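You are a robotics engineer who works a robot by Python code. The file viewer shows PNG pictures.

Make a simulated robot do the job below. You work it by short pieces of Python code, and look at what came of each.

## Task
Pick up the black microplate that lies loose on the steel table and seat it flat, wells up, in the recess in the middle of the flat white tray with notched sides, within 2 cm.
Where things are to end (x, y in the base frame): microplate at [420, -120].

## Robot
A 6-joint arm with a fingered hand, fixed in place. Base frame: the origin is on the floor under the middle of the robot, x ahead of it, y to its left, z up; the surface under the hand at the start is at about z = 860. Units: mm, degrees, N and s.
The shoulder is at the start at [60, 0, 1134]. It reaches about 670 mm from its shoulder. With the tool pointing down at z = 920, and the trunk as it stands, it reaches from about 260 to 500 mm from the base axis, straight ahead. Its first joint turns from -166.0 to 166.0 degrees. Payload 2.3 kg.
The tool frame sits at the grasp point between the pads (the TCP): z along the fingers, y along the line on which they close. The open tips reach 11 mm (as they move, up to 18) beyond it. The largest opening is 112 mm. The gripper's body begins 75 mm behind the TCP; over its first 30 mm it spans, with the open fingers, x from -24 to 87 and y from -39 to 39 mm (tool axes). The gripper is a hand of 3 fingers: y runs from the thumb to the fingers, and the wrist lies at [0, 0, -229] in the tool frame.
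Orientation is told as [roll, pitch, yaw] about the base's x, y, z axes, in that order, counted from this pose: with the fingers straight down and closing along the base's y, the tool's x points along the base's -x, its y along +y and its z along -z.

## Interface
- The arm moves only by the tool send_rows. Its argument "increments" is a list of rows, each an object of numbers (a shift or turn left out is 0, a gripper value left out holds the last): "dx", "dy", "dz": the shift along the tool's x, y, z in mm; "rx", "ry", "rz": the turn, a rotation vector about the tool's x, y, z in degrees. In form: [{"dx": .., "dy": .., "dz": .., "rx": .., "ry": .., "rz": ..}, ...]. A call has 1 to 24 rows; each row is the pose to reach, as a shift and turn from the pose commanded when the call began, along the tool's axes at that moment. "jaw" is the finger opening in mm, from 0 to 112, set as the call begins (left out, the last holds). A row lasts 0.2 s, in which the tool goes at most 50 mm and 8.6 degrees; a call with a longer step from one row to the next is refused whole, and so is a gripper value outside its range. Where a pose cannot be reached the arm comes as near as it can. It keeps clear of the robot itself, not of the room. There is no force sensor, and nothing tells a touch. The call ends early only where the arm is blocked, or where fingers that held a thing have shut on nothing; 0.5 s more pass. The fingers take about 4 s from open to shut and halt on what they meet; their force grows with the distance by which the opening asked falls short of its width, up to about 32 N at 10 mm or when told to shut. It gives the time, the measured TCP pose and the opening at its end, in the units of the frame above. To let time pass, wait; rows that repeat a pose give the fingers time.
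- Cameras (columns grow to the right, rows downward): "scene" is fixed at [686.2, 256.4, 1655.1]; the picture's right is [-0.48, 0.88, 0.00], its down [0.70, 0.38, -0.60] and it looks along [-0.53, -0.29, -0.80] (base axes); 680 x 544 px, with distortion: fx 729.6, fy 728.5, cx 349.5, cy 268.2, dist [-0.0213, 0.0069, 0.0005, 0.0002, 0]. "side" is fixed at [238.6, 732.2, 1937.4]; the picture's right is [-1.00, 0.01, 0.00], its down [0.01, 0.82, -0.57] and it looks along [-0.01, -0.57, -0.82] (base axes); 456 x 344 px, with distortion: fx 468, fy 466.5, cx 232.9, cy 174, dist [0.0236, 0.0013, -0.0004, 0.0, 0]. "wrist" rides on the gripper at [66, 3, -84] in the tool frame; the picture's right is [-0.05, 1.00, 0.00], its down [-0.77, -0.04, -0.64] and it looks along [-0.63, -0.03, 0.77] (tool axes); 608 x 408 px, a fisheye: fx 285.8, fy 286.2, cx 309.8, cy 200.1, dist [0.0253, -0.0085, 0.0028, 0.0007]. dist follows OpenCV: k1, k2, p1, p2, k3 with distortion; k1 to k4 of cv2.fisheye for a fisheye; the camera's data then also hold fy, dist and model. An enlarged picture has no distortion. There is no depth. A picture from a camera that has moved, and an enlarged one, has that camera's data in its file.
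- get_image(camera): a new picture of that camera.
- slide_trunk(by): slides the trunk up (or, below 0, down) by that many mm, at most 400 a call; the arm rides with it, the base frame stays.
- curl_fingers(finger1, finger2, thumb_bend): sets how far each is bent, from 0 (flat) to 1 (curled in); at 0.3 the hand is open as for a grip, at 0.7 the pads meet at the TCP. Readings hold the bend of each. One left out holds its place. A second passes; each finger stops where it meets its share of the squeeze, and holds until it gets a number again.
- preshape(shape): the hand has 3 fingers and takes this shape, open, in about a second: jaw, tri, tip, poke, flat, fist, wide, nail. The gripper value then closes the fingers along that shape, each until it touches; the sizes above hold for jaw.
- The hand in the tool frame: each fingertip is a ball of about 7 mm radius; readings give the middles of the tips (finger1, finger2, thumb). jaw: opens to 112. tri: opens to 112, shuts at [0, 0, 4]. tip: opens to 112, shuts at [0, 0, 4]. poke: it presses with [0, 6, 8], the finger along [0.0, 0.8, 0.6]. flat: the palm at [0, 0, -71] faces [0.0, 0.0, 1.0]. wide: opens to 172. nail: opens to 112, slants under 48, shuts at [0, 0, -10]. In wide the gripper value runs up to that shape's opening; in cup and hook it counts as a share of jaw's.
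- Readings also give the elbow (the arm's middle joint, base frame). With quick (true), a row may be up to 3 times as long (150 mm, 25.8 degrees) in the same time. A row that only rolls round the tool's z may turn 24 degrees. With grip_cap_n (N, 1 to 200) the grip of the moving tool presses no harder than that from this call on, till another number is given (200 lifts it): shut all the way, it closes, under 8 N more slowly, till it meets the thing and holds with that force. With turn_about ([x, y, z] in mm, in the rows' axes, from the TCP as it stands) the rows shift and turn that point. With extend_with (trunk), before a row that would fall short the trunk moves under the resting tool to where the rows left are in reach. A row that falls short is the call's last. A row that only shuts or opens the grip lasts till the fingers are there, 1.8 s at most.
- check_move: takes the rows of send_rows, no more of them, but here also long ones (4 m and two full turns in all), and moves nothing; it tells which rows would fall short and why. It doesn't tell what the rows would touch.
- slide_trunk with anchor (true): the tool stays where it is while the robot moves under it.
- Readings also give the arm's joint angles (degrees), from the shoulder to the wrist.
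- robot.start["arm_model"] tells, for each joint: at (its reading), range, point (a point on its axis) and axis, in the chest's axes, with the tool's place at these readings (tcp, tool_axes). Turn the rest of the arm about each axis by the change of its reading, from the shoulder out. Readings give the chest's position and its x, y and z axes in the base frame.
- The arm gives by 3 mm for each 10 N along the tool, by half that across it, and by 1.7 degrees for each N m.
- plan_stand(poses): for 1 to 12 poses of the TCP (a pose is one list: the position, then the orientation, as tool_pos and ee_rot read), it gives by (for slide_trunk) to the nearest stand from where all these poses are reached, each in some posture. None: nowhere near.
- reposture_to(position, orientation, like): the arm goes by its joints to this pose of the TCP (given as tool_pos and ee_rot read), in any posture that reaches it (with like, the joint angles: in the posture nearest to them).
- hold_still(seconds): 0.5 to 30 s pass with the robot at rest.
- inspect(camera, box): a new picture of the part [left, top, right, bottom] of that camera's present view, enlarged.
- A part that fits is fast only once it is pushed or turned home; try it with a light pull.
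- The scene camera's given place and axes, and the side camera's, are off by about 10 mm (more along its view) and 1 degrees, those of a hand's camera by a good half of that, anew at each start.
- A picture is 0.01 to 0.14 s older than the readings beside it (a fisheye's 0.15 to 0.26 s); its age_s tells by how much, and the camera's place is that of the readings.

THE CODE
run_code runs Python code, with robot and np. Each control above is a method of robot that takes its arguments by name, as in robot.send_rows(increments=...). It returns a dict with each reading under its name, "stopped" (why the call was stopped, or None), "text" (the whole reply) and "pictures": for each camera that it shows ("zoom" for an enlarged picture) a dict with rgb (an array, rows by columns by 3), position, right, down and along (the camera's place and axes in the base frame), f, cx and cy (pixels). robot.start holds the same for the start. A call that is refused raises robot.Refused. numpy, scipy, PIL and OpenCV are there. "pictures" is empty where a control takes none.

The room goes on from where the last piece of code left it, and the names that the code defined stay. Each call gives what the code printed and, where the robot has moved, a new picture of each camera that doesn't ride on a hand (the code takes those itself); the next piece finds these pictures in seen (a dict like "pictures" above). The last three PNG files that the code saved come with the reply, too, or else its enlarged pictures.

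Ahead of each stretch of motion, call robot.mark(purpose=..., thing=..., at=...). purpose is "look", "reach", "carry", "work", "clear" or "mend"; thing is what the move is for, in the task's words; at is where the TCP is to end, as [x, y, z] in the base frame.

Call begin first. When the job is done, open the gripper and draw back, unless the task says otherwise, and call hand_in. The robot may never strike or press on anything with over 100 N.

Request:
begin()

```text
The code runs in /workdir/runs/start0.
time_s: 0.0
tool_pos: [265.2, 74.7, 1047.8]
ee_rot: [-0.1, -0.1, 0.1]
gripper_width: 112.2
shape: jaw
bend: [0.3, 0.3, 0.3]
fingertips: [[9.5, 62.1, 4.8], [-9.9, 61.3, 5.3], [-0.2, -62.8, 4.0]]
joint angles: [-19.7, -2.0, 0.0, 124.1, -18.6, 67.9, -88.9]
elbow: [81.9, 7.2, 1367.7]
trunk travel left (down, up): [-489.0, 101.0]
chest position: [-1.3, 0.3, 1134.5]
chest axes: [[1.0, -0.0002, 0.0008], [0.0002, 1.0, -0.0014], [-0.0008, 0.0014, 1.0]]
at 0 s; pictures: scene, side
```

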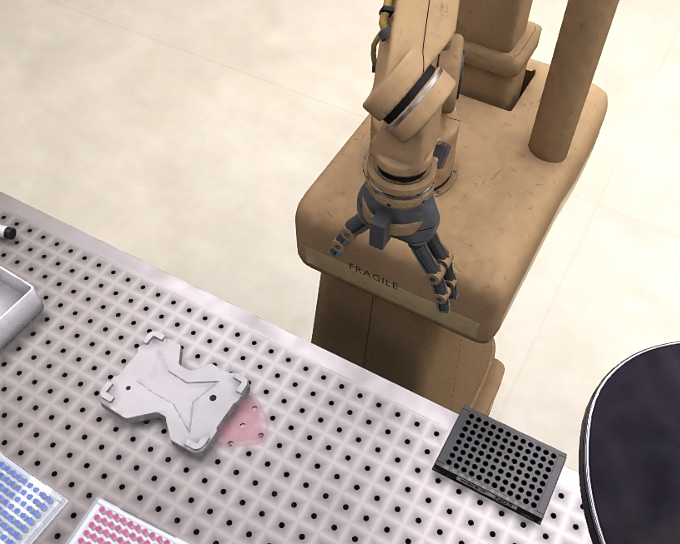

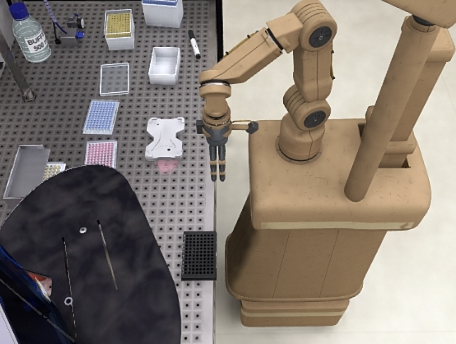

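```python
import numpy as np, cv2
from PIL import Image
print(robot.start.keys())
print(robot.start['arm_model'])
for k,p in robot.start['pictures'].items():
    print(k,{a:b for a,b in p.items() if a!='rgb'})
z1=robot.inspect(camera='scene',box=[415,385,595,529])['pictures']['zoom']
z2=robot.inspect(camera='scene',box=[85,315,275,467])['pictures']['zoom']
w0=robot.get_image(camera='wrist')['pictures']['wrist']
for n,z in (('z1',z1),('z2',z2),('w0',w0)):
    print(n,z['rgb'].shape,{a:b for a,b in z.items() if a!='rgb'})
    Image.fromarray(z['rgb']).save(n+'.png')
```

```text
dict_keys(['stopped', 'text', 'time_s', 'tool_pos', 'ee_rot', 'gripper_width', 'shape', 'bend', 'fingertips', 'joint angles', 'elbow', 'trunk travel left (down, up)', 'chest position', 'chest axes', 'pictures', 'arm_model'])
{'at': [-19.71, -1.98, 0.0, 124.11, -18.59, 67.88, -88.89], 'range': [[-164.0, 164.0], [-84.0, 118.0], [0.0, 0.0], [2.0, 147.0], [-164.0, 164.0], [-164.0, 164.0], [-172.0, 172.0]], 'point': [[60.8, -1.3, -141.2], [60.9, -1.5, 0.1], [58.7, -2.4, 68.7], [81.9, 5.6, 229.7], [150.8, 30.3, 219.2], [265.2, 71.4, 142.8], [265.2, 71.5, 72.8]], 'axis': [[-0.0008, 0.0014, -1.0], [-0.3373, 0.9414, 0.0015], [0.0, 0.0, 0.0], [-0.3373, 0.9414, 0.0015], [0.7967, 0.2863, -0.5322], [-0.0168, 0.8666, -0.4987], [-0.0001, 0.0017, -1.0]], 'slides': [False, False, False, False, False, False, False], 'tcp': [265.2, 71.8, -86.0], 'tool_axes': [[-1.0, 0.0, 0.0001], [0.0001, 1.0, 0.0017], [-0.0001, 0.0017, -1.0]]}
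scene {'position': array([ 686.2,  256.4, 1655.1]), 'right': array([-0.4781,  0.8783,  0.    ]), 'down': array([ 0.7038,  0.3831, -0.5982]), 'along': array([-0.5254, -0.286 , -0.8014]), 'f': 729.6, 'cx': 349.5, 'cy': 268.2, 'fy': 728.5, 'dist': array([-0.0213,  0.0069,  0.0005,  0.0002,  0.    ]), 'model': 'radial', 'age_s': 0.035}
wrist {'position': array([ 197.9,   78.5, 1132.3]), 'right': array([ 4.670e-02,  9.989e-01, -1.000e-04]), 'down': array([ 0.7703, -0.036 ,  0.6367]), 'along': array([ 0.636 , -0.0299, -0.7711]), 'f': 285.8, 'cx': 309.8, 'cy': 200.1, 'fy': 286.2, 'dist': array([ 0.0253, -0.0085,  0.0028,  0.0007]), 'model': 'fisheye', 'age_s': 0.204}
side {'position': array([ 238.6,  732.2, 1937.4]), 'right': array([-1.    ,  0.0093,  0.    ]), 'down': array([ 0.0076,  0.8201, -0.5722]), 'along': array([-0.0053, -0.5722, -0.8201]), 'f': 468.0, 'cx': 232.9, 'cy': 174.0, 'fy': 466.5, 'dist': array([ 0.0236,  0.0013, -0.0004,  0.    ,  0.    ]), 'model': 'radial', 'age_s': 0.044}
z1 (545, 680, 3) {'position': array([ 686.2,  256.4, 1655.1]), 'right': array([-0.4781,  0.8783,  0.    ]), 'down': array([ 0.7038,  0.3831, -0.5982]), 'along': array([-0.5254, -0.286 , -0.8014]), 'f': 2739.1, 'cx': -245.9, 'cy': -439.4, 'age_s': 0.035}
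z2 (545, 680, 3) {'position': array([ 686.2,  256.4, 1655.1]), 'right': array([-0.4781,  0.8783,  0.    ]), 'down': array([ 0.7038,  0.3831, -0.5982]), 'along': array([-0.5254, -0.286 , -0.8014]), 'f': 2596.9, 'cx': 945.2, 'cy': -166.5, 'age_s': 0.035}
w0 (408, 608, 3) {'position': array([ 197.9,   78.5, 1132.3]), 'right': array([ 4.670e-02,  9.989e-01, -1.000e-04]), 'down': array([ 0.7703, -0.036 ,  0.6367]), 'along': array([ 0.636 , -0.0299, -0.7711]), 'f': 285.8, 'cx': 309.8, 'cy': 200.1, 'fy': 286.2, 'dist': array([ 0.0253, -0.0085,  0.0028,  0.0007]), 'model': 'fisheye', 'age_s': 0.204}
at 0 s; pictures: z1.png, z2.png, w0.png
```

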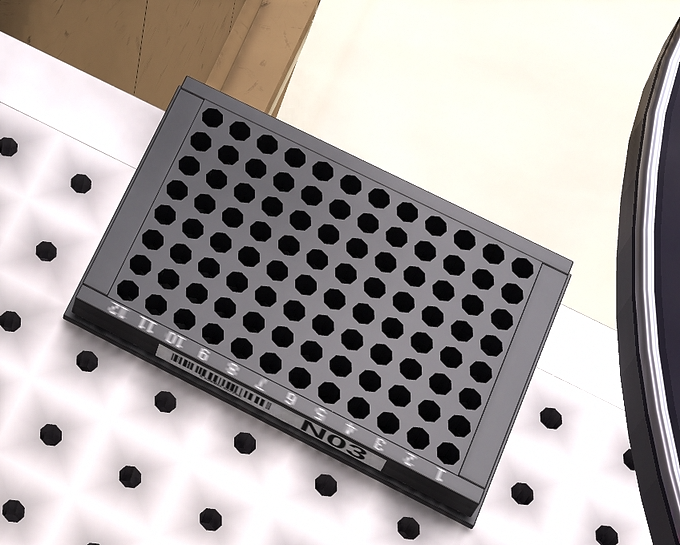

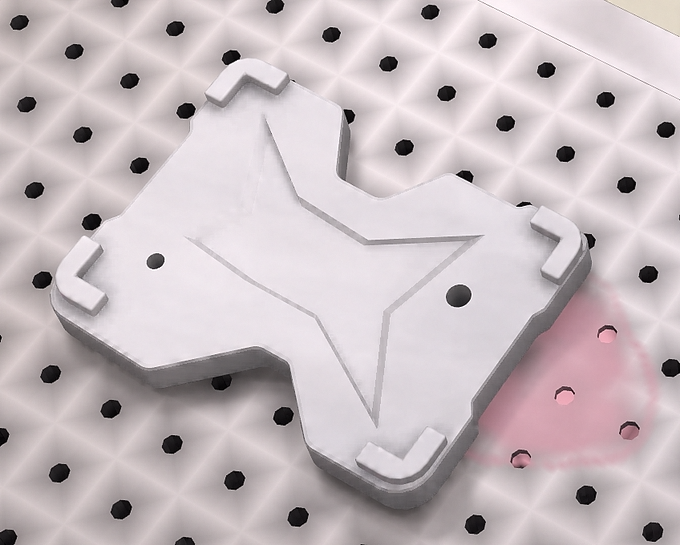

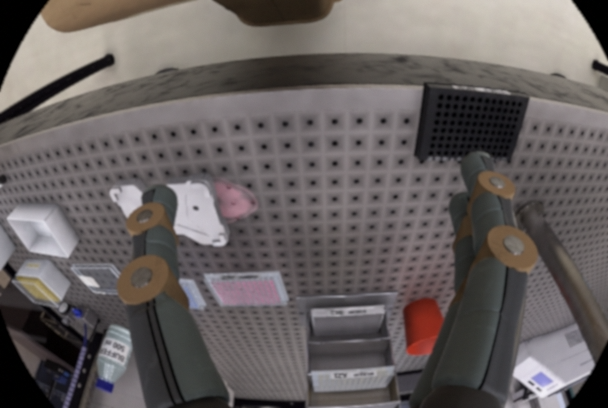

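```python
s1=robot.inspect(camera='side',box=[160,215,240,295])['pictures']['zoom']
s2=robot.inspect(camera='side',box=[125,100,205,180])['pictures']['zoom']
s3=robot.inspect(camera='side',box=[0,100,300,344])['pictures']['zoom']
for n,z in (('s1',s1),('s2',s2),('s3',s3)):
    print(n,z['rgb'].shape,{a:b for a,b in z.items() if a!='rgb'})
    Image.fromarray(z['rgb']).save(n+'.png')
```

```text
s1 (347, 456, 3) {'position': array([ 238.6,  732.2, 1937.4]), 'right': array([-1.    ,  0.0093,  0.    ]), 'down': array([ 0.0076,  0.8201, -0.5722]), 'along': array([-0.0053, -0.5722, -0.8201]), 'f': 2025.7, 'cx': 370.1, 'cy': -177.9, 'age_s': 0.044}
s2 (347, 456, 3) {'position': array([ 238.6,  732.2, 1937.4]), 'right': array([-1.    ,  0.0093,  0.    ]), 'down': array([ 0.0076,  0.8201, -0.5722]), 'along': array([-0.0053, -0.5722, -0.8201]), 'f': 2025.7, 'cx': 521.5, 'cy': 320.8, 'age_s': 0.044}
s3 (347, 456, 3) {'position': array([ 238.6,  732.2, 1937.4]), 'right': array([-1.    ,  0.0093,  0.    ]), 'down': array([ 0.0076,  0.8201, -0.5722]), 'along': array([-0.0053, -0.5722, -0.8201]), 'f': 664.8, 'cx': 330.7, 'cy': 105.2, 'age_s': 0.044}
at 0 s; pictures: s1.png, s2.png, s3.png
```

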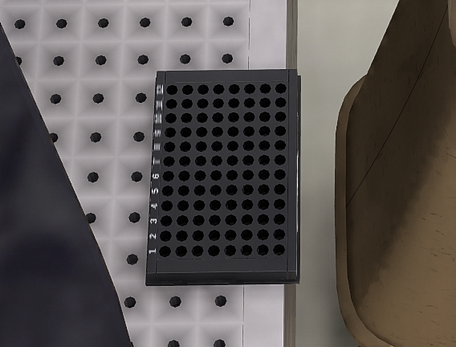

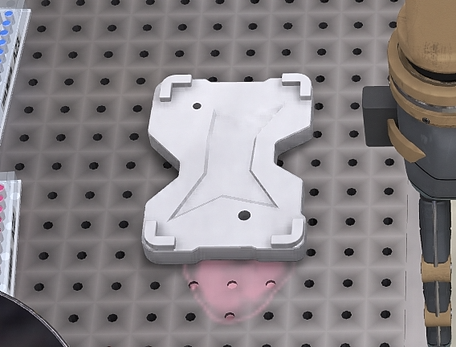

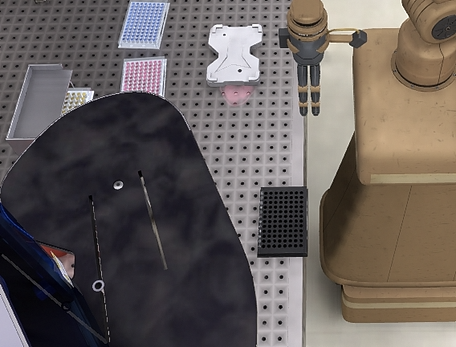

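```python
def ray(p,u,v):
    fx=p['f']; fy=p.get('fy',fx)
    K=np.array([[fx,0,p['cx']],[0,fy,p['cy']],[0,0,1.]])
    pt=np.array([[[u,v]]],float)
    m=p.get('model')
    if m=='fisheye': x,y=cv2.fisheye.undistortPoints(pt,K,np.array(p['dist'],float))[0,0]
    elif m=='radial': x,y=cv2.undistortPoints(pt,K,np.array(p['dist'],float))[0,0]
    else: x,y=(u-p['cx'])/fx,(v-p['cy'])/fy
    d=x*np.array(p['right'])+y*np.array(p['down'])+np.array(p['along'])
    return np.array(p['position'],float),d/np.linalg.norm(d)
def onz(p,u,v,z):
    o,d=ray(p,u,v); return o+d*(z-o[2])/d[2]
def tri(*obs):
    A=np.zeros((3,3));b=np.zeros(3);rs=[]
    for p,u,v in obs:
        o,d=ray(p,u,v);M=np.eye(3)-np.outer(d,d);A+=M;b+=M@o;rs.append((o,M))
    X=np.linalg.solve(A,b)
    return X,[round(float(np.linalg.norm(M@(X-o))),1) for o,M in rs]
def proj(p,X):
    X=np.atleast_2d(np.array(X,float))-np.array(p['position'])
    C=np.stack([X@np.array(p['right']),X@np.array(p['down']),X@np.array(p['along'])],1)
    fx=p['f']; fy=p.get('fy',fx)
    K=np.array([[fx,0,p['cx']],[0,fy,p['cy']],[0,0,1.]])
    m=p.get('model')
    if m=='fisheye': return cv2.fisheye.projectPoints(C[None],np.zeros(3),np.zeros(3),K,np.array(p['dist'],float))[0][0]
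    return cv2.projectPoints(C,np.zeros(3),np.zeros(3),K,np.array(p['dist'],float) if m else None)[0][:,0]
np.set_printoptions(precision=1,suppress=True)
# plate corner wells
pw={'near-R':((212,118),(280,90)),'near-L':((523,268),(279,250)),'far-L':((448,453),(164,251)),'far-R':((128,290),(172,90))}
for k,(a,b) in pw.items():
    print(k,tri((z1,*a),(s1,*b)),onz(z1,*a,875),onz(s1,*b,875))
print('plate top corners')
for a in [(186,76),(573,262),(483,503),(75,294)]: print(onz(z1,*a,875))
print('tray holes')
for a,b in [((155.5,261),(197,106)),((458.5,295.5),(244.5,215.5))]:
    print(tri((z2,*a),(s2,*b)),onz(z2,*a,875),onz(s2,*b,875))
print('table holes')
for a,b in [((565,395),(232,285)),((607,333),(270,285)),((521,458),(193,285)),((629,430),(231,317))]:
    print(tri((z2,*a),(s2,*b)),onz(z2,*a,860),onz(s2,*b,860))
print('wrist')
for a in [(428,88),(528,96),(512,157),(420,157),(195,208),(233,205)]: print(onz(w0,*a,875),onz(w0,*a,860))
print('post', onz(w0,527,212,860))
wz=robot.inspect(camera='wrist',box=[400,60,560,180])['pictures']['zoom']
wz2=robot.inspect(camera='wrist',box=[100,150,270,270])['pictures']['zoom']
for n,z in (('wz',wz),('wz2',wz2)):
    print(n,z['rgb'].shape,{a:b for a,b in z.items() if a!='rgb'})
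    Image.fromarray(z['rgb']).save(n+'.png')
```

```text
near-R (array([292.3, 197.1, 885.3]), [11.1, 11.1]) [295.7 204.7 875. ] [286.3 181.7 875. ]
near-L (array([292.3, 295.9, 885.8]), [12.0, 12.0]) [296.2 304.9 875. ] [285.2 281.3 875. ]
far-L (array([355.5, 295.6, 886.5]), [11.6, 11.6]) [359.5 304.4 875. ] [349.3 281.3 875. ]
far-R (array([355. , 196.8, 886.1]), [11.2, 11.2]) [358.8 204.4 875. ] [349.5 181.1 875. ]
plate top corners
[286.4 192.  875. ]
[287.3 317.4 875. ]
[368.3 318.  875. ]
[367.4 191.1 875. ]
tray holes
(array([ 455. , -171. ,  886.9]), [9.1, 9.1]) [ 457.2 -168.4  875. ] [ 454.2 -192.   875. ]
(array([416.9, -76.1, 886.9]), [9.7, 9.7]) [419.3 -72.2 875. ] [414.8 -96.  875. ]
table holes
(array([424.1, -31.6, 871.2]), [9.8, 9.8]) [427.2 -27.  860. ] [421.5 -50.  860. ]
(array([399.3, -31.4, 871.4]), [9.6, 9.6]) [401.8 -27.  860. ] [396.5 -49.7 860. ]
(array([449.3, -31.6, 871.9]), [9.7, 9.7]) [452.3 -27.4 860. ] [447.1 -50.2 860. ]
(array([423.5,  -7.5, 869.3]), [10.1, 10.1]) [427.4  -1.9 860. ] [420.3 -24.3 860. ]
wrist
[276.7 187.9 875. ] [281.3 194.3 860. ]
[274.1 313.6 875. ] [278.5 327.3 860. ]
[353.6 318.1 875. ] [362.7 332.1 860. ]
[354.9 191.4 875. ] [364.1 198.  860. ]
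[416.3 -76.6 875. ] [429.  -85.6 860. ]
[413.5 -24.8 875. ] [426.  -30.8 860. ]
post [462.9 410.7 860. ]
wz (608, 608, 3) {'position': array([ 197.9,   78.5, 1132.3]), 'right': array([ 0.,  1., -0.]), 'down': array([ 0.8, -0. ,  0.6]), 'along': array([ 0.6, -0. , -0.8]), 'f': 616.9, 'cx': -201.4, 'cy': 552.3, 'age_s': 0.204}
wz2 (608, 608, 3) {'position': array([ 197.9,   78.5, 1132.3]), 'right': array([ 0.,  1., -0.]), 'down': array([ 0.8, -0. ,  0.6]), 'along': array([ 0.6, -0. , -0.8]), 'f': 790.7, 'cx': 718.8, 'cy': 268.9, 'age_s': 0.204}
at 0 s; pictures: wz.png, wz2.png
```

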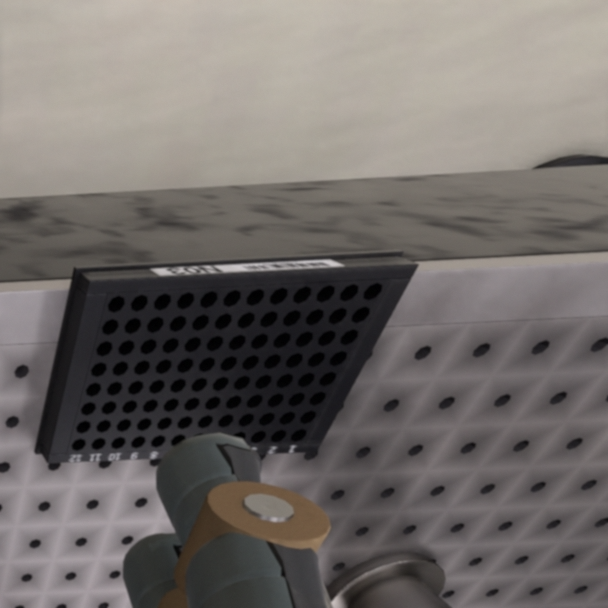

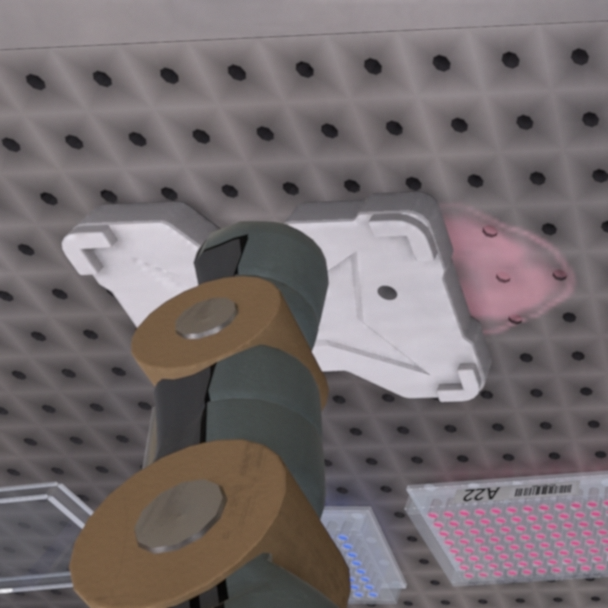

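```python
from scipy import ndimage as ndi
from scipy.optimize import least_squares
from scipy.spatial.transform import Rotation as Ro
np.set_printoptions(precision=2,suppress=True)
def blobs(p,rmin,rmax,ratio=0.5):
    g=cv2.cvtColor(p['rgb'],cv2.COLOR_RGB2GRAY).astype(np.float32)
    k=int(rmax*3)|1
    bg=cv2.morphologyEx(cv2.GaussianBlur(g,(0,0),1),cv2.MORPH_CLOSE,np.ones((k,k),np.uint8))
    m=(g<bg*ratio)&(bg>55)
    n,lab,st,ce=cv2.connectedComponentsWithStats(m.astype(np.uint8))
    out=[]
    H,W=g.shape
    for i in range(1,n):
        x,y,w,h,a=st[i]
        if a<np.pi*rmin**2 or a>np.pi*rmax**2: continue
        if x<2 or y<2 or x+w>W-2 or y+h>H-2: continue
        if a/(w*h)<0.55 or max(w,h)/min(w,h)>2.2: continue
        out.append((ce[i][0],ce[i][1],a))
    return np.array(out)
Z={}
for name,cam,box in [('a','scene',[0,200,200,360]),('b','scene',[150,280,350,440]),('c','scene',[250,384,450,544]),('d','scene',[0,384,200,544]),('e','scene',[400,384,600,544]),
                     ('f','side',[110,160,230,250]),('g','side',[110,70,230,160]),('h','side',[0,60,120,150]),('i','side',[130,254,250,344])]:
    Z[name]=(cam,robot.inspect(camera=cam,box=box)['pictures']['zoom'])
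for name,(cam,p) in Z.items():
    B=blobs(p,3 if cam=='side' else 5,8 if cam=='side' else 14)
    P=np.array([onz(p,u,v,868) for u,v,a in B])
    print(name,len(B),np.median(B[:,2]))
    p['B']=B;p['P']=P
import matplotlib
matplotlib.use('Agg')
import matplotlib.pyplot as plt
plt.figure(figsize=(12,8))
for name,(cam,p) in Z.items():
    plt.plot(p['P'][:,1],p['P'][:,0],'r.' if cam=='scene' else 'b+')
plt.axis('equal');plt.grid();plt.savefig('grid.png')
```

```text
a 56 177.5
b 34 215.5
c 56 281.5
d 44 272.5
e 117 287.0
f 98 57.5
g 112 36.0
h 125 34.0
i 18 78.5
Traceback (most recent call last):
  File "code4", line 30, in <module>
    import matplotlib
ModuleNotFoundError: No module named 'matplotlib'
at 0 s; pictures: 016_zoom.png, 017_zoom.png, 018_zoom.png
```

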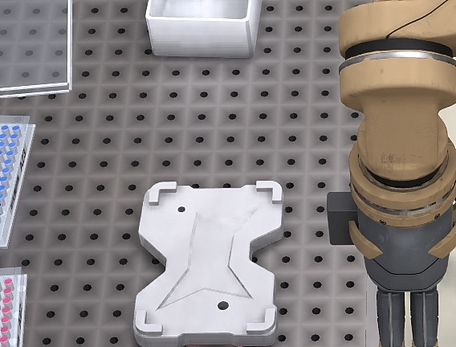

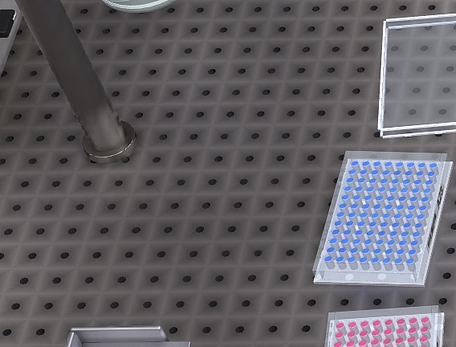

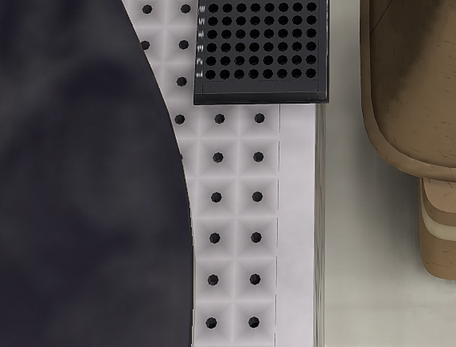

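```python
def corr(p,c):
    q=dict(p);R=Ro.from_rotvec(np.radians(c[3:6])).as_matrix()
    q['position']=np.array(p['position'])+c[:3]
    for k in('right','down','along'): q[k]=R@np.array(p[k])
    return q
def rays(p,UV):
    return np.array([ray(p,u,v)[1] for u,v in UV[:,:2]])
G0=np.array([425.,-30.,860.])
def fitgrid(ps,seed,c0=None,rad0=60,verbose=True):
    o=np.array(ps[0]['position'],float)
    D=np.vstack([rays(p,p['B']) for p in ps])
    def pts(c):
        d=D@Ro.from_rotvec(np.radians(c[3:])).as_matrix().T; oo=o+c[:3]
        return oo+d*((860-oo[2])/d[:,2])[:,None]
    c=np.zeros(6); c[:3]=G0-seed
    if c0 is not None: c=c0.copy()
    for rad,tol in((rad0,6),(100,5),(150,4),(220,3),(300,3),(600,2),(600,1.0),(600,.7)):
        P=pts(c);T=G0+np.round((P-G0)/25)*25
        ok=(np.linalg.norm(P-T,axis=1)<tol)&(np.linalg.norm(P-G0,axis=1)<rad)
        f=lambda c:np.r_[((pts(c)-T)[ok,:2]).ravel()/0.3,c[:3]/30,c[3:]/2]
        c=least_squares(f,c,loss='soft_l1').x
    r=(pts(c)-T)[ok,:2]
    if verbose: print('n',ok.sum(),'of',len(ok),'rms',r.std(0),'c',c)
    return c
cS=fitgrid([p for cam,p in Z.values() if cam=='scene'],onz(z2,565,395,860))
cD=fitgrid([p for cam,p in Z.values() if cam=='side'],onz(s2,232,285,860))
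Z1,Z2,S1,S2=corr(z1,cS),corr(z2,cS),corr(s1,cD),corr(s2,cD)
for k,(a,b) in pw.items():
    print(k,tri((Z1,*a),(S1,*b)))
for a,b in [((155.5,261),(197,106)),((458.5,295.5),(244.5,215.5))]:
    print(tri((Z2,*a),(S2,*b)))
WZ=[robot.inspect(camera='wrist',box=b)['pictures']['zoom'] for b in ([150,100,290,200],[270,90,420,190],[250,170,440,290])]
for p in WZ:
    p['B']=blobs(p,4,16,0.55);print(len(p['B']))
cW=fitgrid(WZ,onz(wz2,503,277,860))
```

```text
n 207 of 307 rms [0.03 0.03] c [  0.71  -9.1  -12.98   0.27   0.61   0.31]
n 316 of 353 rms [0.08 0.09] c [ 8.83  0.25 -4.82  0.64 -0.07 -0.34]
near-R (array([292.47, 197.83, 873.24]), [0.4, 0.4])
near-L (array([292.28, 296.81, 874.  ]), [0.1, 0.1])
far-L (array([355.67, 296.61, 874.78]), [0.1, 0.1])
far-R (array([355.3 , 197.65, 874.13]), [0.0, 0.0])
(array([ 455.77, -168.22,  875.27]), [0.0, 0.0])
(array([417.67, -74.23, 875.11]), [0.0, 0.0])
26
37
118
n 177 of 181 rms [0.05 0.04] c [10.66 -2.7  -5.41 -0.03  0.46 -0.14]
at 0 s; pictures: 019_zoom.png, 020_zoom.png, 021_zoom.png
```

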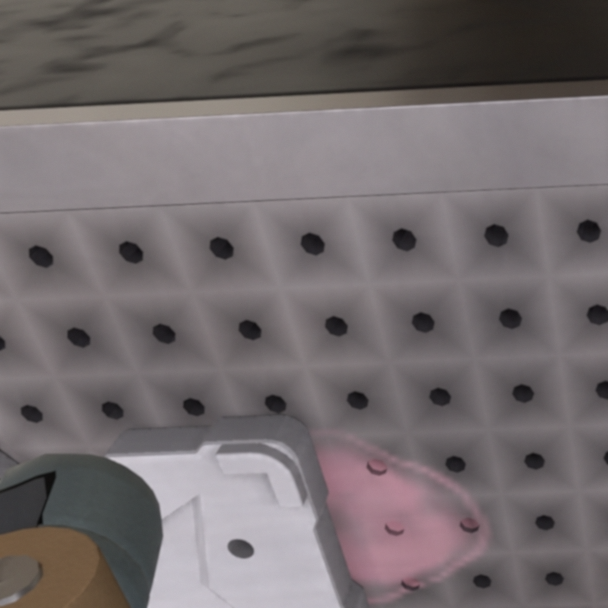

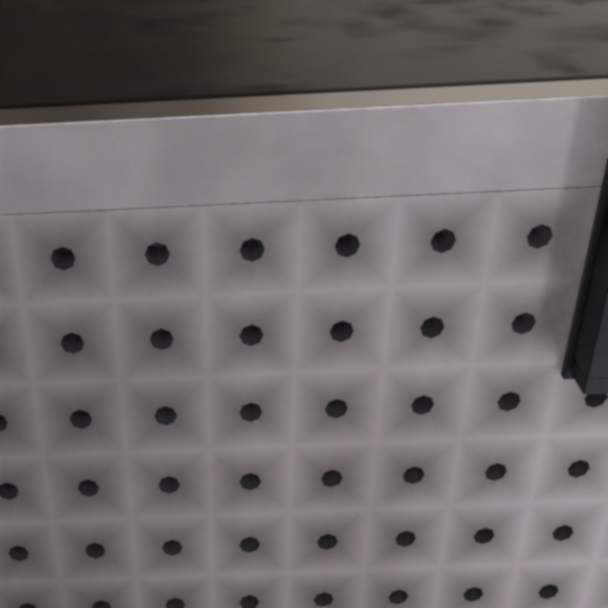

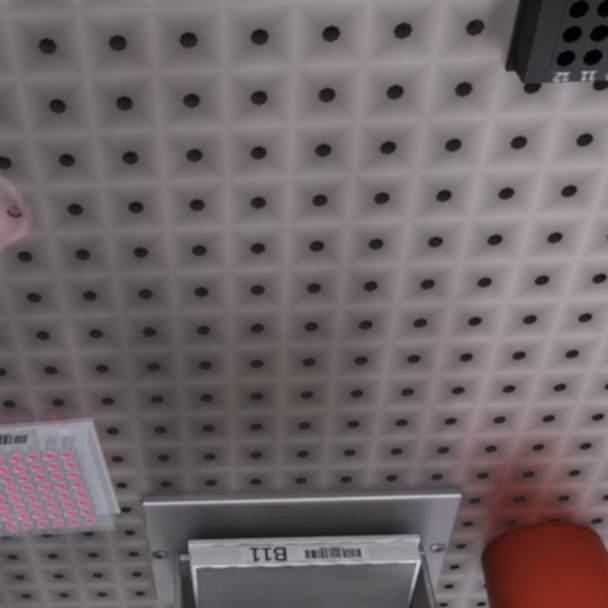

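```python
h1=robot.inspect(camera='scene',box=[315,190,475,318])['pictures']['zoom']
h2=robot.inspect(camera='side',box=[180,115,270,190])['pictures']['zoom']
R0=np.diag([-1.,1,-1])
def Rtool(rot): return Ro.from_euler('xyz',rot,degrees=True).as_matrix()@R0
def tips(r): return np.array(r['tool_pos'])+np.array(r['fingertips'])@Rtool(r['ee_rot']).T
def draw(p,X,name,rad=7,s=2):
    im=cv2.resize(p['rgb'],None,fx=s,fy=s,interpolation=cv2.INTER_CUBIC)
    for x in np.atleast_2d(X):
        u,v=proj(p,x)[0]; d=(x-p['position'])@p['along']
        c=(int(((u+.5)*s-.5)*16),int(((v+.5)*s-.5)*16))
        cv2.circle(im,c,max(16,int(rad*p['f']/d*s*16)),(255,0,0),1,cv2.LINE_AA,4)
    Image.fromarray(im).save(name)
T=tips(robot.start);print(T)
draw(corr(h1,cS),T,'h1.png');draw(corr(h2,cD),T,'h2.png')
```

```text
[[ 255.6   136.77 1042.88]
 [ 275.    136.01 1042.41]
 [ 265.52   11.89 1043.91]]
at 0 s; pictures: h1.png, h2.png
```

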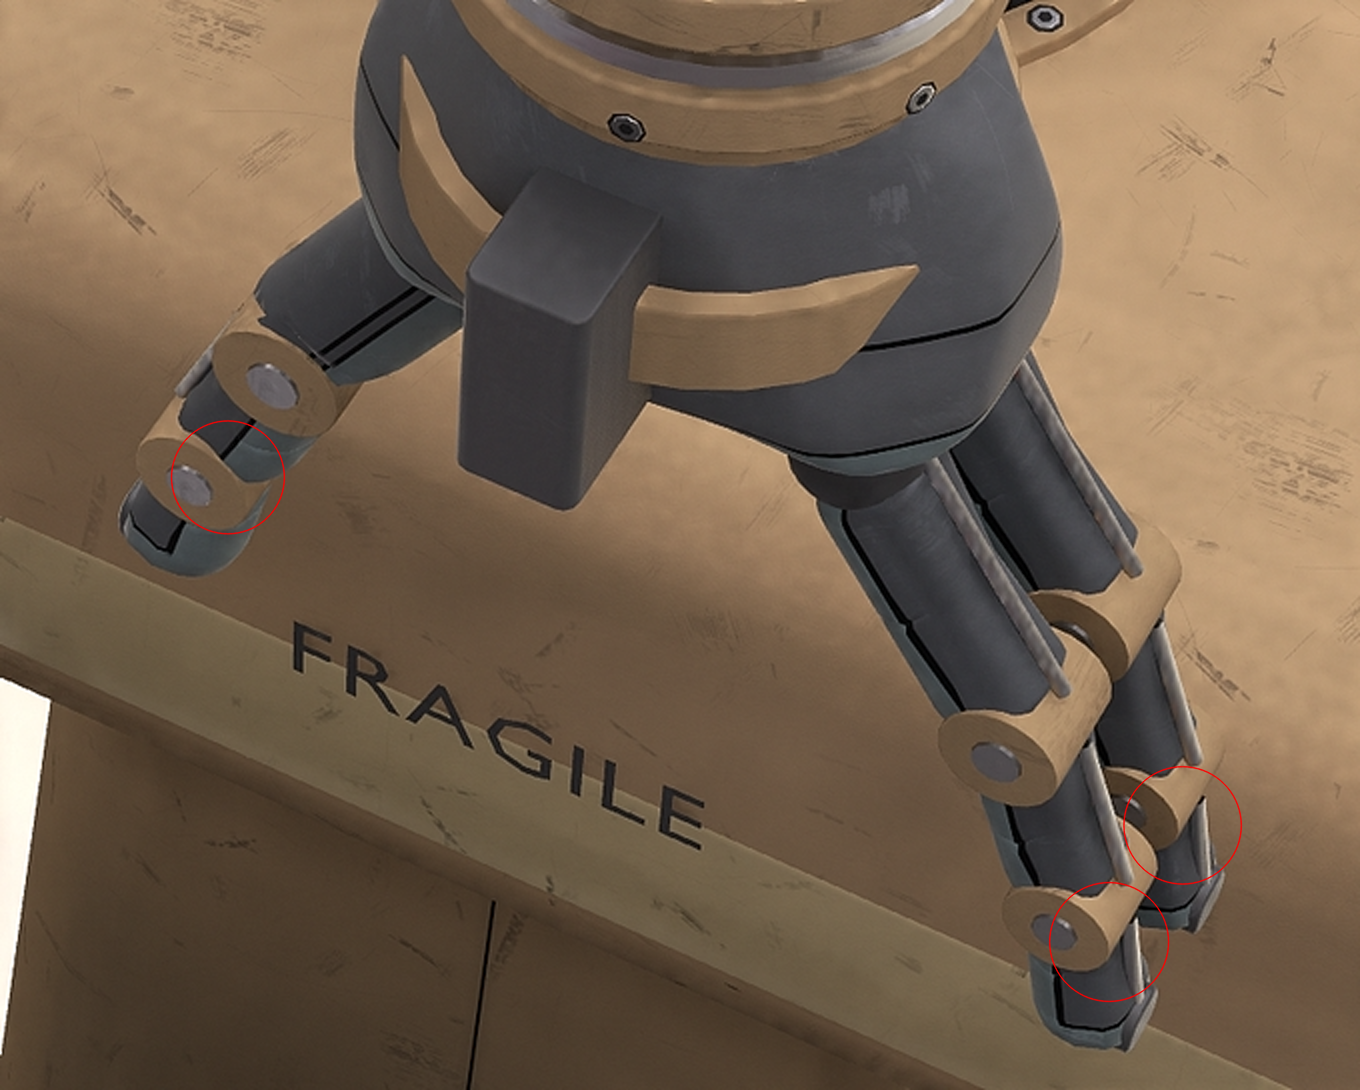

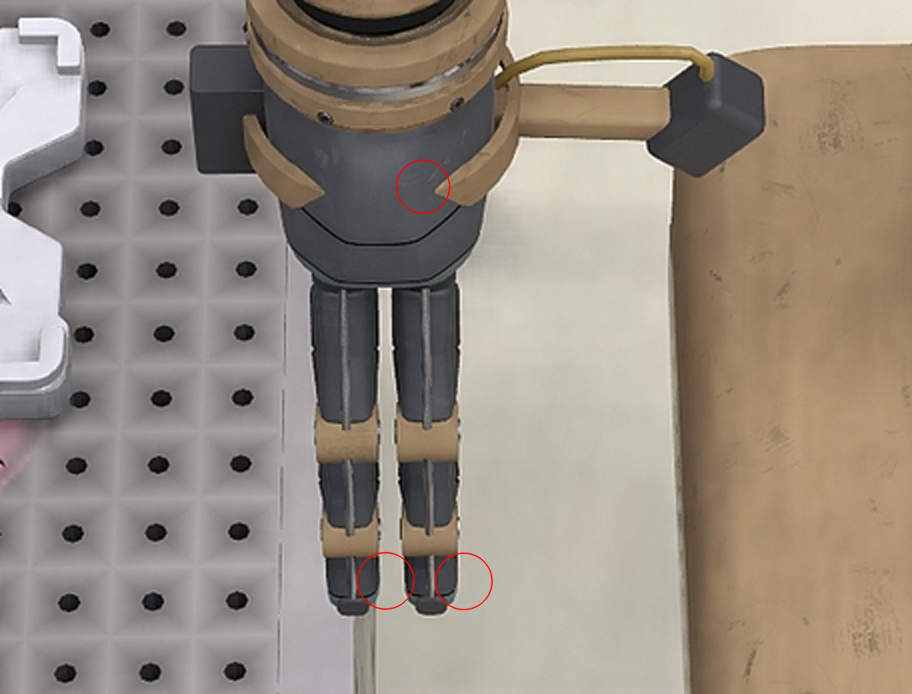

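```python
H1,H2=corr(h1,cS),corr(h2,cD)
for a,b,t in (((1162,873),(431,584),T[0]),((1092,989),(353,584),T[1])):
    X,e=tri((H1,a[0]/2-.25,a[1]/2-.25),(H2,b[0]/2-.25,b[1]/2-.25));print(X,e,X-t)
print(onz(H1,186/2,516/2,T[2][2]-2)-T[2])
SC,SD=corr(robot.start['pictures']['scene'],cS),corr(robot.start['pictures']['side'],cD)
e1=[(679,342),(640,351),(610,372),(590,402),(580,445),(582,500),(592,543)]
e2=[(0,228),(20,196),(55,172),(90,164),(115,170),(135,195),(160,245),(178,290),(181,340)]
for z in (1100,1150,1200,1250,1300,1350):
    print(z,'scene',[tuple(onz(SC,*a,z)[:2].round().astype(int).tolist()) for a in e1])
    print(z,'side ',[tuple(onz(SD,*a,z)[:2].round().astype(int).tolist()) for a in e2])
t1=robot.inspect(camera='scene',box=[90,322,203,412])['pictures']['zoom']
t2=robot.inspect(camera='scene',box=[155,366,268,456])['pictures']['zoom']
t3=robot.inspect(camera='side',box=[130,112,200,165])['pictures']['zoom']
for n,z in (('t1',t1),('t2',t2),('t3',t3)):
    s=3 if n=='t3' else 2
    Image.fromarray(cv2.resize(z['rgb'],None,fx=s,fy=s,interpolation=cv2.INTER_CUBIC)).save(n+'.png')
```

```text
[ 263.61  137.69 1043.27] [0.1, 0.1] [8.01 0.92 0.4 ]
[ 282.91  137.38 1043.35] [0.1, 0.1] [7.91 1.37 0.94]
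[ 6.61 -2.11 -2.  ]
1100 scene [(255, 343), (281, 316), (314, 299), (349, 293), (390, 297), (432, 313), (459, 329)]
1100 side  [(704, 288), (683, 214), (622, 154), (551, 134), (494, 151), (445, 215), (384, 331), (345, 423), (335, 512)]
1150 scene [(295, 335), (318, 310), (348, 294), (380, 289), (417, 293), (455, 307), (480, 322)]
1150 side  [(676, 315), (656, 245), (600, 189), (533, 170), (480, 186), (433, 246), (376, 355), (339, 441), (329, 525)]
1200 scene [(335, 326), (356, 303), (383, 289), (412, 284), (444, 288), (479, 301), (501, 314)]
1200 side  [(649, 342), (630, 276), (577, 224), (514, 206), (465, 221), (421, 277), (368, 379), (333, 460), (324, 539)]
1250 scene [(375, 317), (393, 297), (417, 285), (443, 280), (472, 284), (502, 295), (522, 307)]
1250 side  [(622, 368), (604, 307), (555, 258), (496, 242), (450, 256), (409, 308), (360, 403), (327, 478), (319, 552)]
1300 scene [(414, 308), (431, 291), (451, 280), (474, 276), (499, 279), (526, 289), (543, 299)]
1300 side  [(594, 395), (578, 338), (532, 293), (478, 278), (435, 291), (397, 340), (351, 427), (321, 497), (314, 565)]
1350 scene [(454, 299), (468, 284), (486, 275), (505, 272), (527, 274), (549, 283), (564, 292)]
1350 side  [(567, 422), (552, 370), (510, 328), (460, 314), (420, 325), (386, 371), (343, 452), (315, 516), (308, 578)]
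at 0 s; pictures: t1.png, t2.png, t3.png
```

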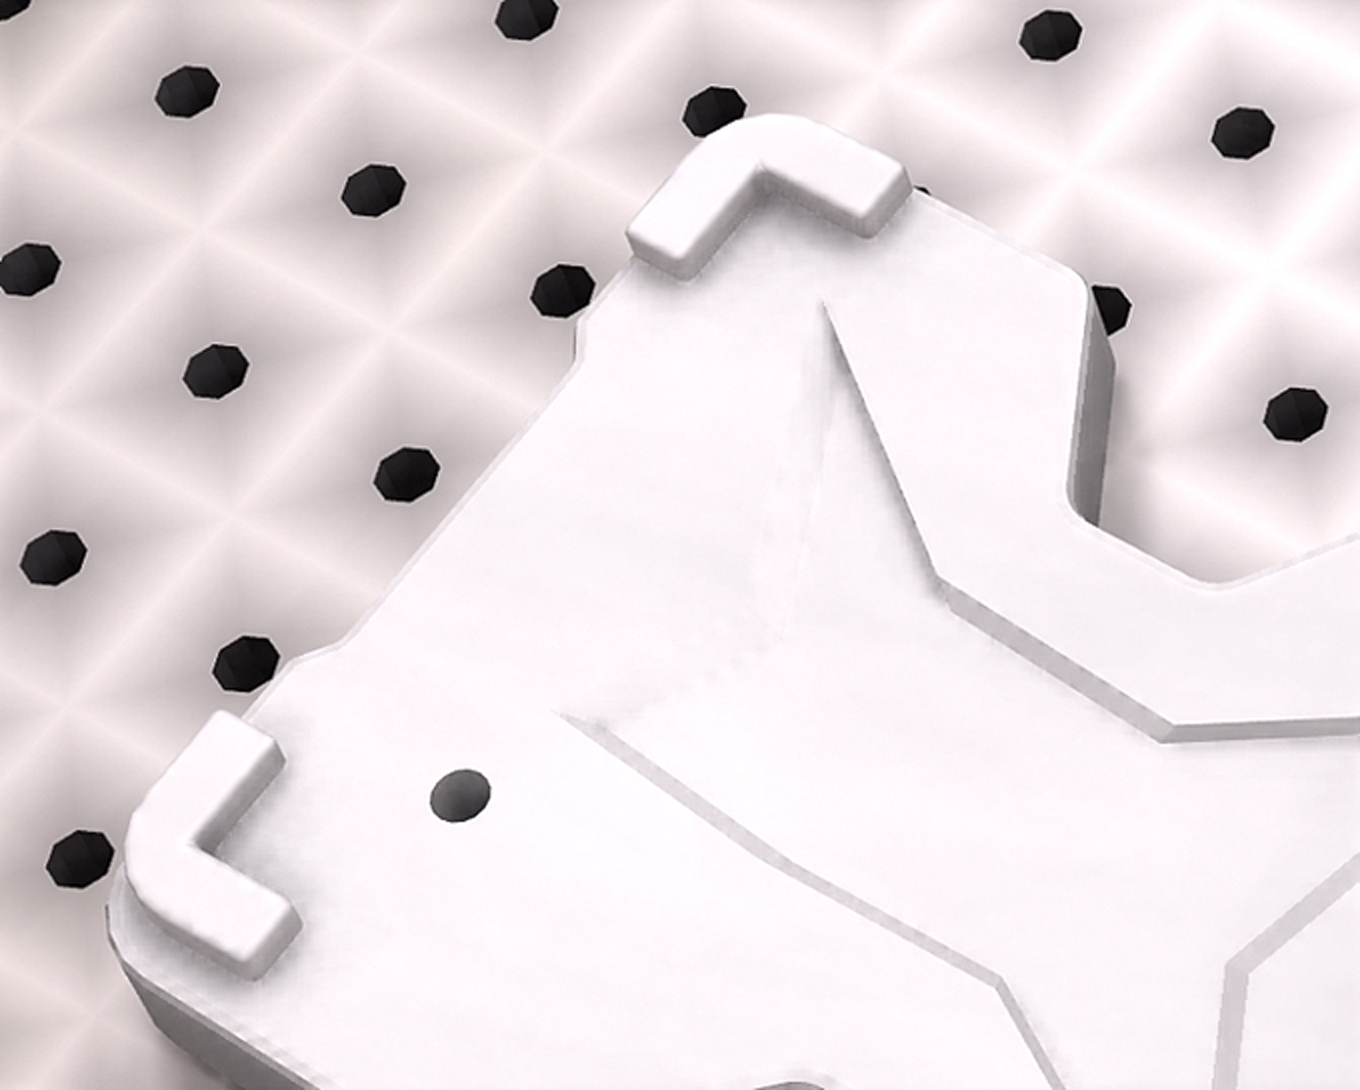

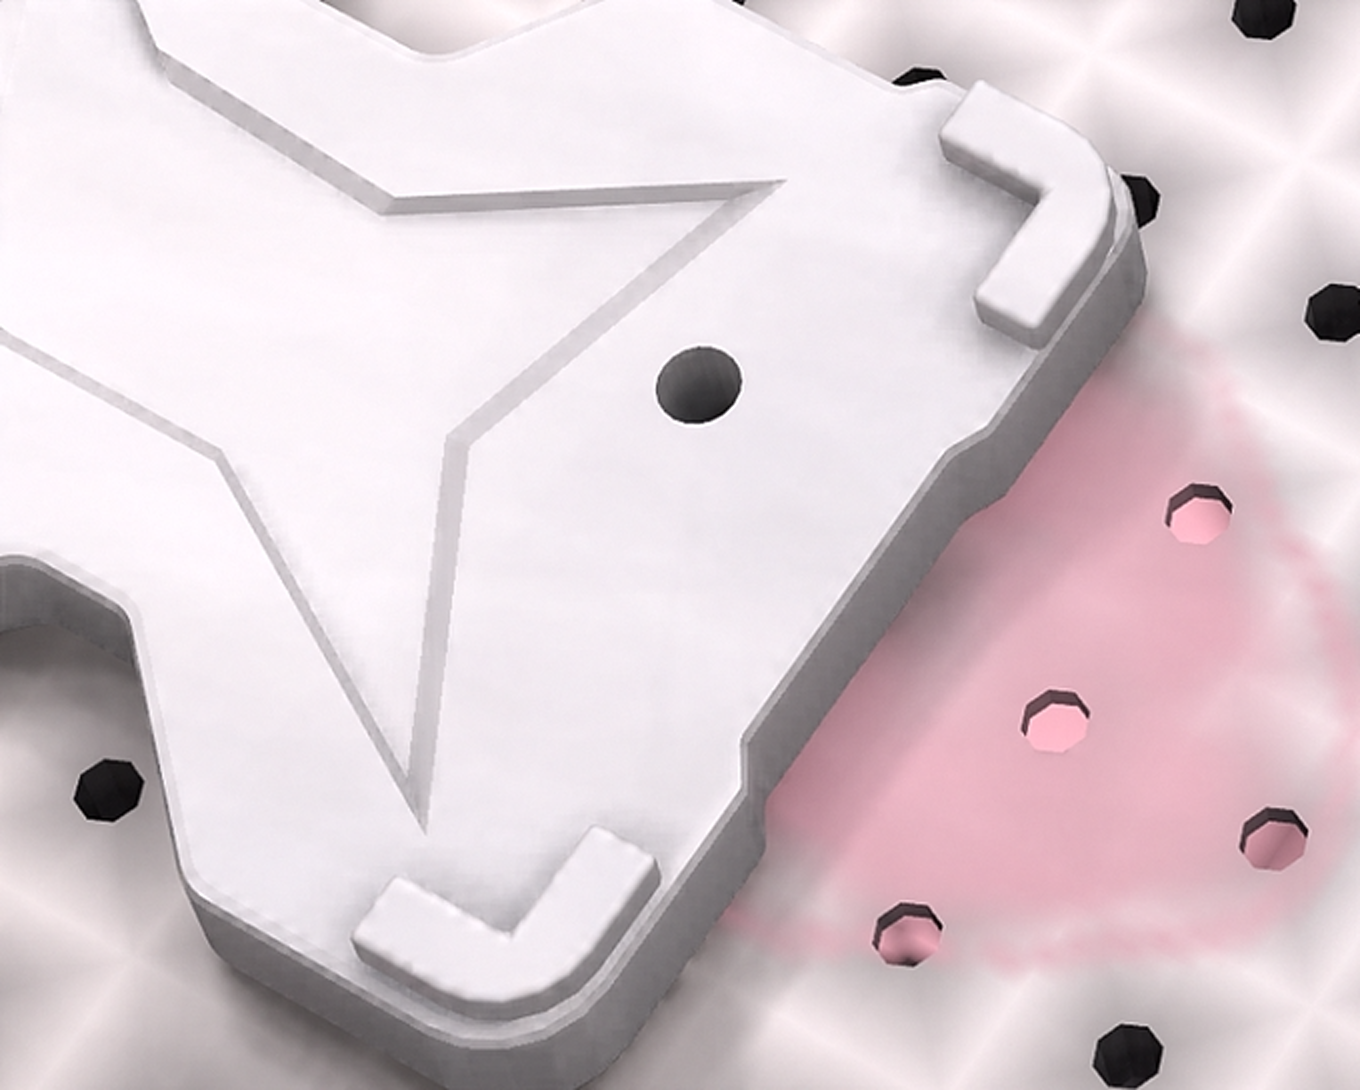

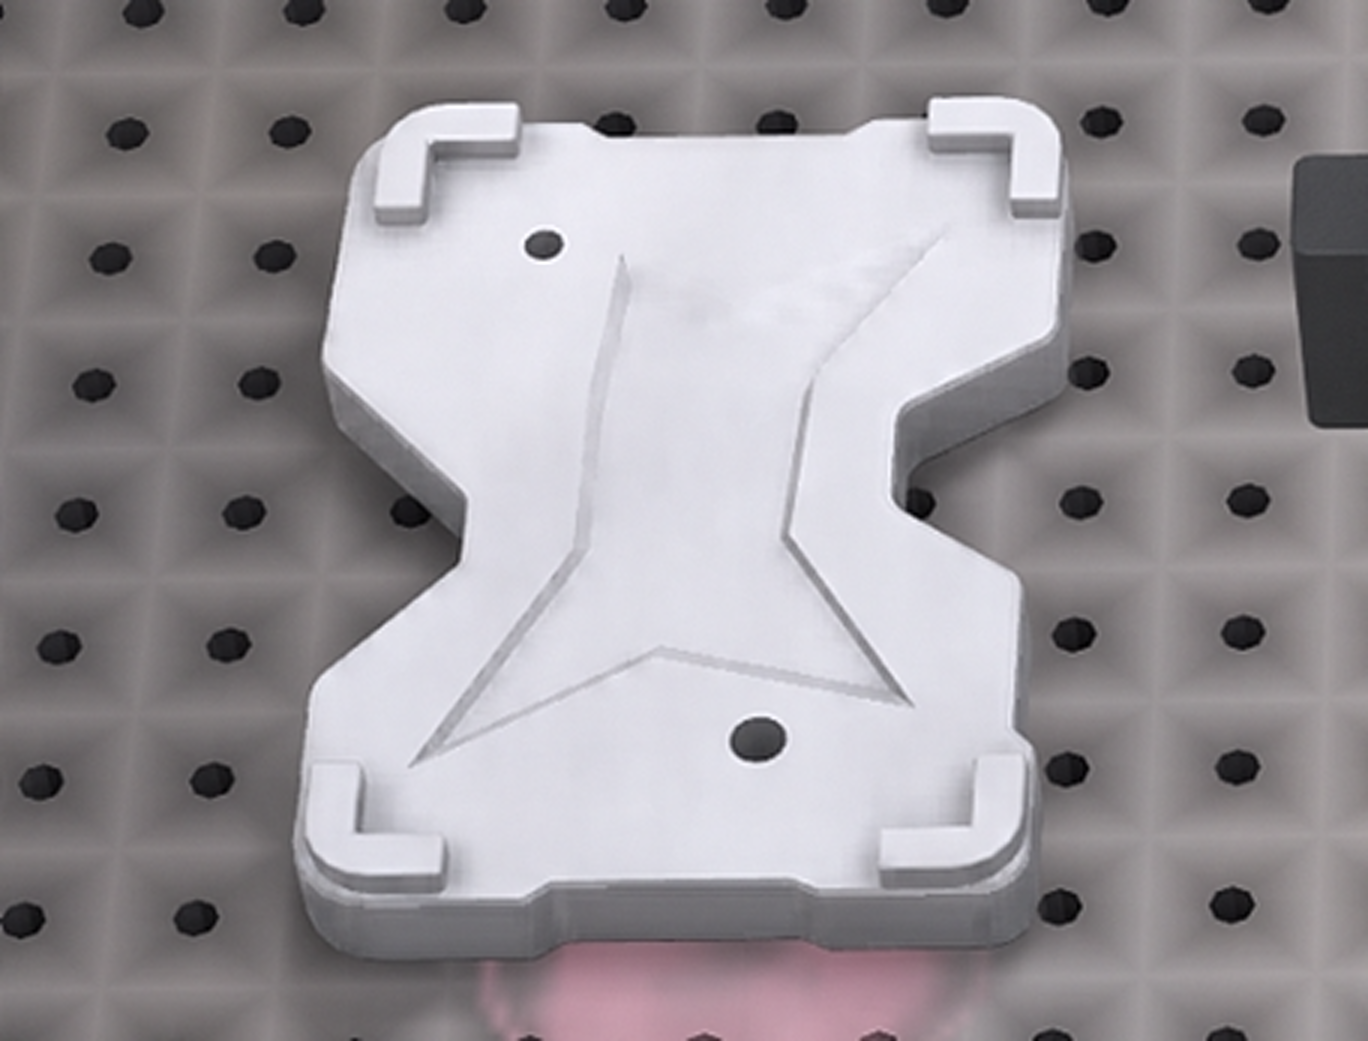

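```python
T1,T2,T3=corr(t1,cS),corr(t2,cS),corr(t3,cD)
def un(a,s): return ((a[0]+.5)/s-.5,(a[1]+.5)/s-.5)
C=[]
for p,a,b in ((T1,(762,165),(1011,137)),(T1,(192,846),(431,142)),(T2,(513,936),(358,833)),(T2,(1041,195),(972,827))):
    X,e=tri((p,*un(a,2)),(T3,*un(b,3)));print(X,e);C.append(X)
C=np.array(C);print('centre',C.mean(0),[np.linalg.norm(C[i]-C[i-1]).round(2) for i in range(4)])
print('yaw',np.degrees(np.arctan2(*(C[1]-C[0]+C[2]-C[3])[[1,0]])),np.degrees(np.arctan2(*(C[3]-C[0]+C[2]-C[1])[[1,0]]))-90)
print('notch',[onz(T3,*un(a,3),875.2).round(1).tolist() for a in ((325,365),(466,497),(461,565),(314,688),(1055,330),(900,410),(893,500),(1020,575))])
p1=robot.inspect(camera='scene',box=[425,400,575,528])['pictures']['zoom']
p2=robot.inspect(camera='side',box=[165,226,240,284])['pictures']['zoom']
for n,z in (('p1',p1),('p2',p2)):
    s=3 if n=='p2' else 2
    Image.fromarray(cv2.resize(z['rgb'],None,fx=s,fy=s,interpolation=cv2.INTER_CUBIC)).save(n+'.png')
p3=robot.inspect(camera='wrist',box=[440,170,608,408])['pictures']['zoom'];Image.fromarray(p3['rgb']).save('p3.png')
for yaw in (90,-90):
    print(robot.plan_stand(poses=[[316,246,872,0,0,yaw],[316,246,940,0,0,yaw],[420,-120,940,0,0,yaw],[420,-120,885,0,0,yaw]])['text'])
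```

```text
[ 385.89 -184.86  880.03] [0.2, 0.2]
[ 473.79 -185.45  879.29] [0.2, 0.2]
[473.6  -54.92 879.56] [0.3, 0.3]
[385.76 -55.65 878.49] [0.1, 0.1]
centre [ 429.76 -120.22  879.34] [np.float64(129.22), np.float64(87.9), np.float64(130.52), np.float64(87.85)]
yaw 0.04656788459975366 0.06869525440507118
notch [[486.8, -145.7, 875.2], [463.8, -120.1, 875.2], [463.5, -107.4, 875.2], [483.1, -84.9, 875.2], [378.3, -150.7, 875.2], [400.6, -135.7, 875.2], [400.7, -118.6, 875.2], [381.4, -104.2, 875.2]]
by: 0.0
by: 0.0
at 0 s; pictures: scene, side, p1.png, p2.png, p3.png
```

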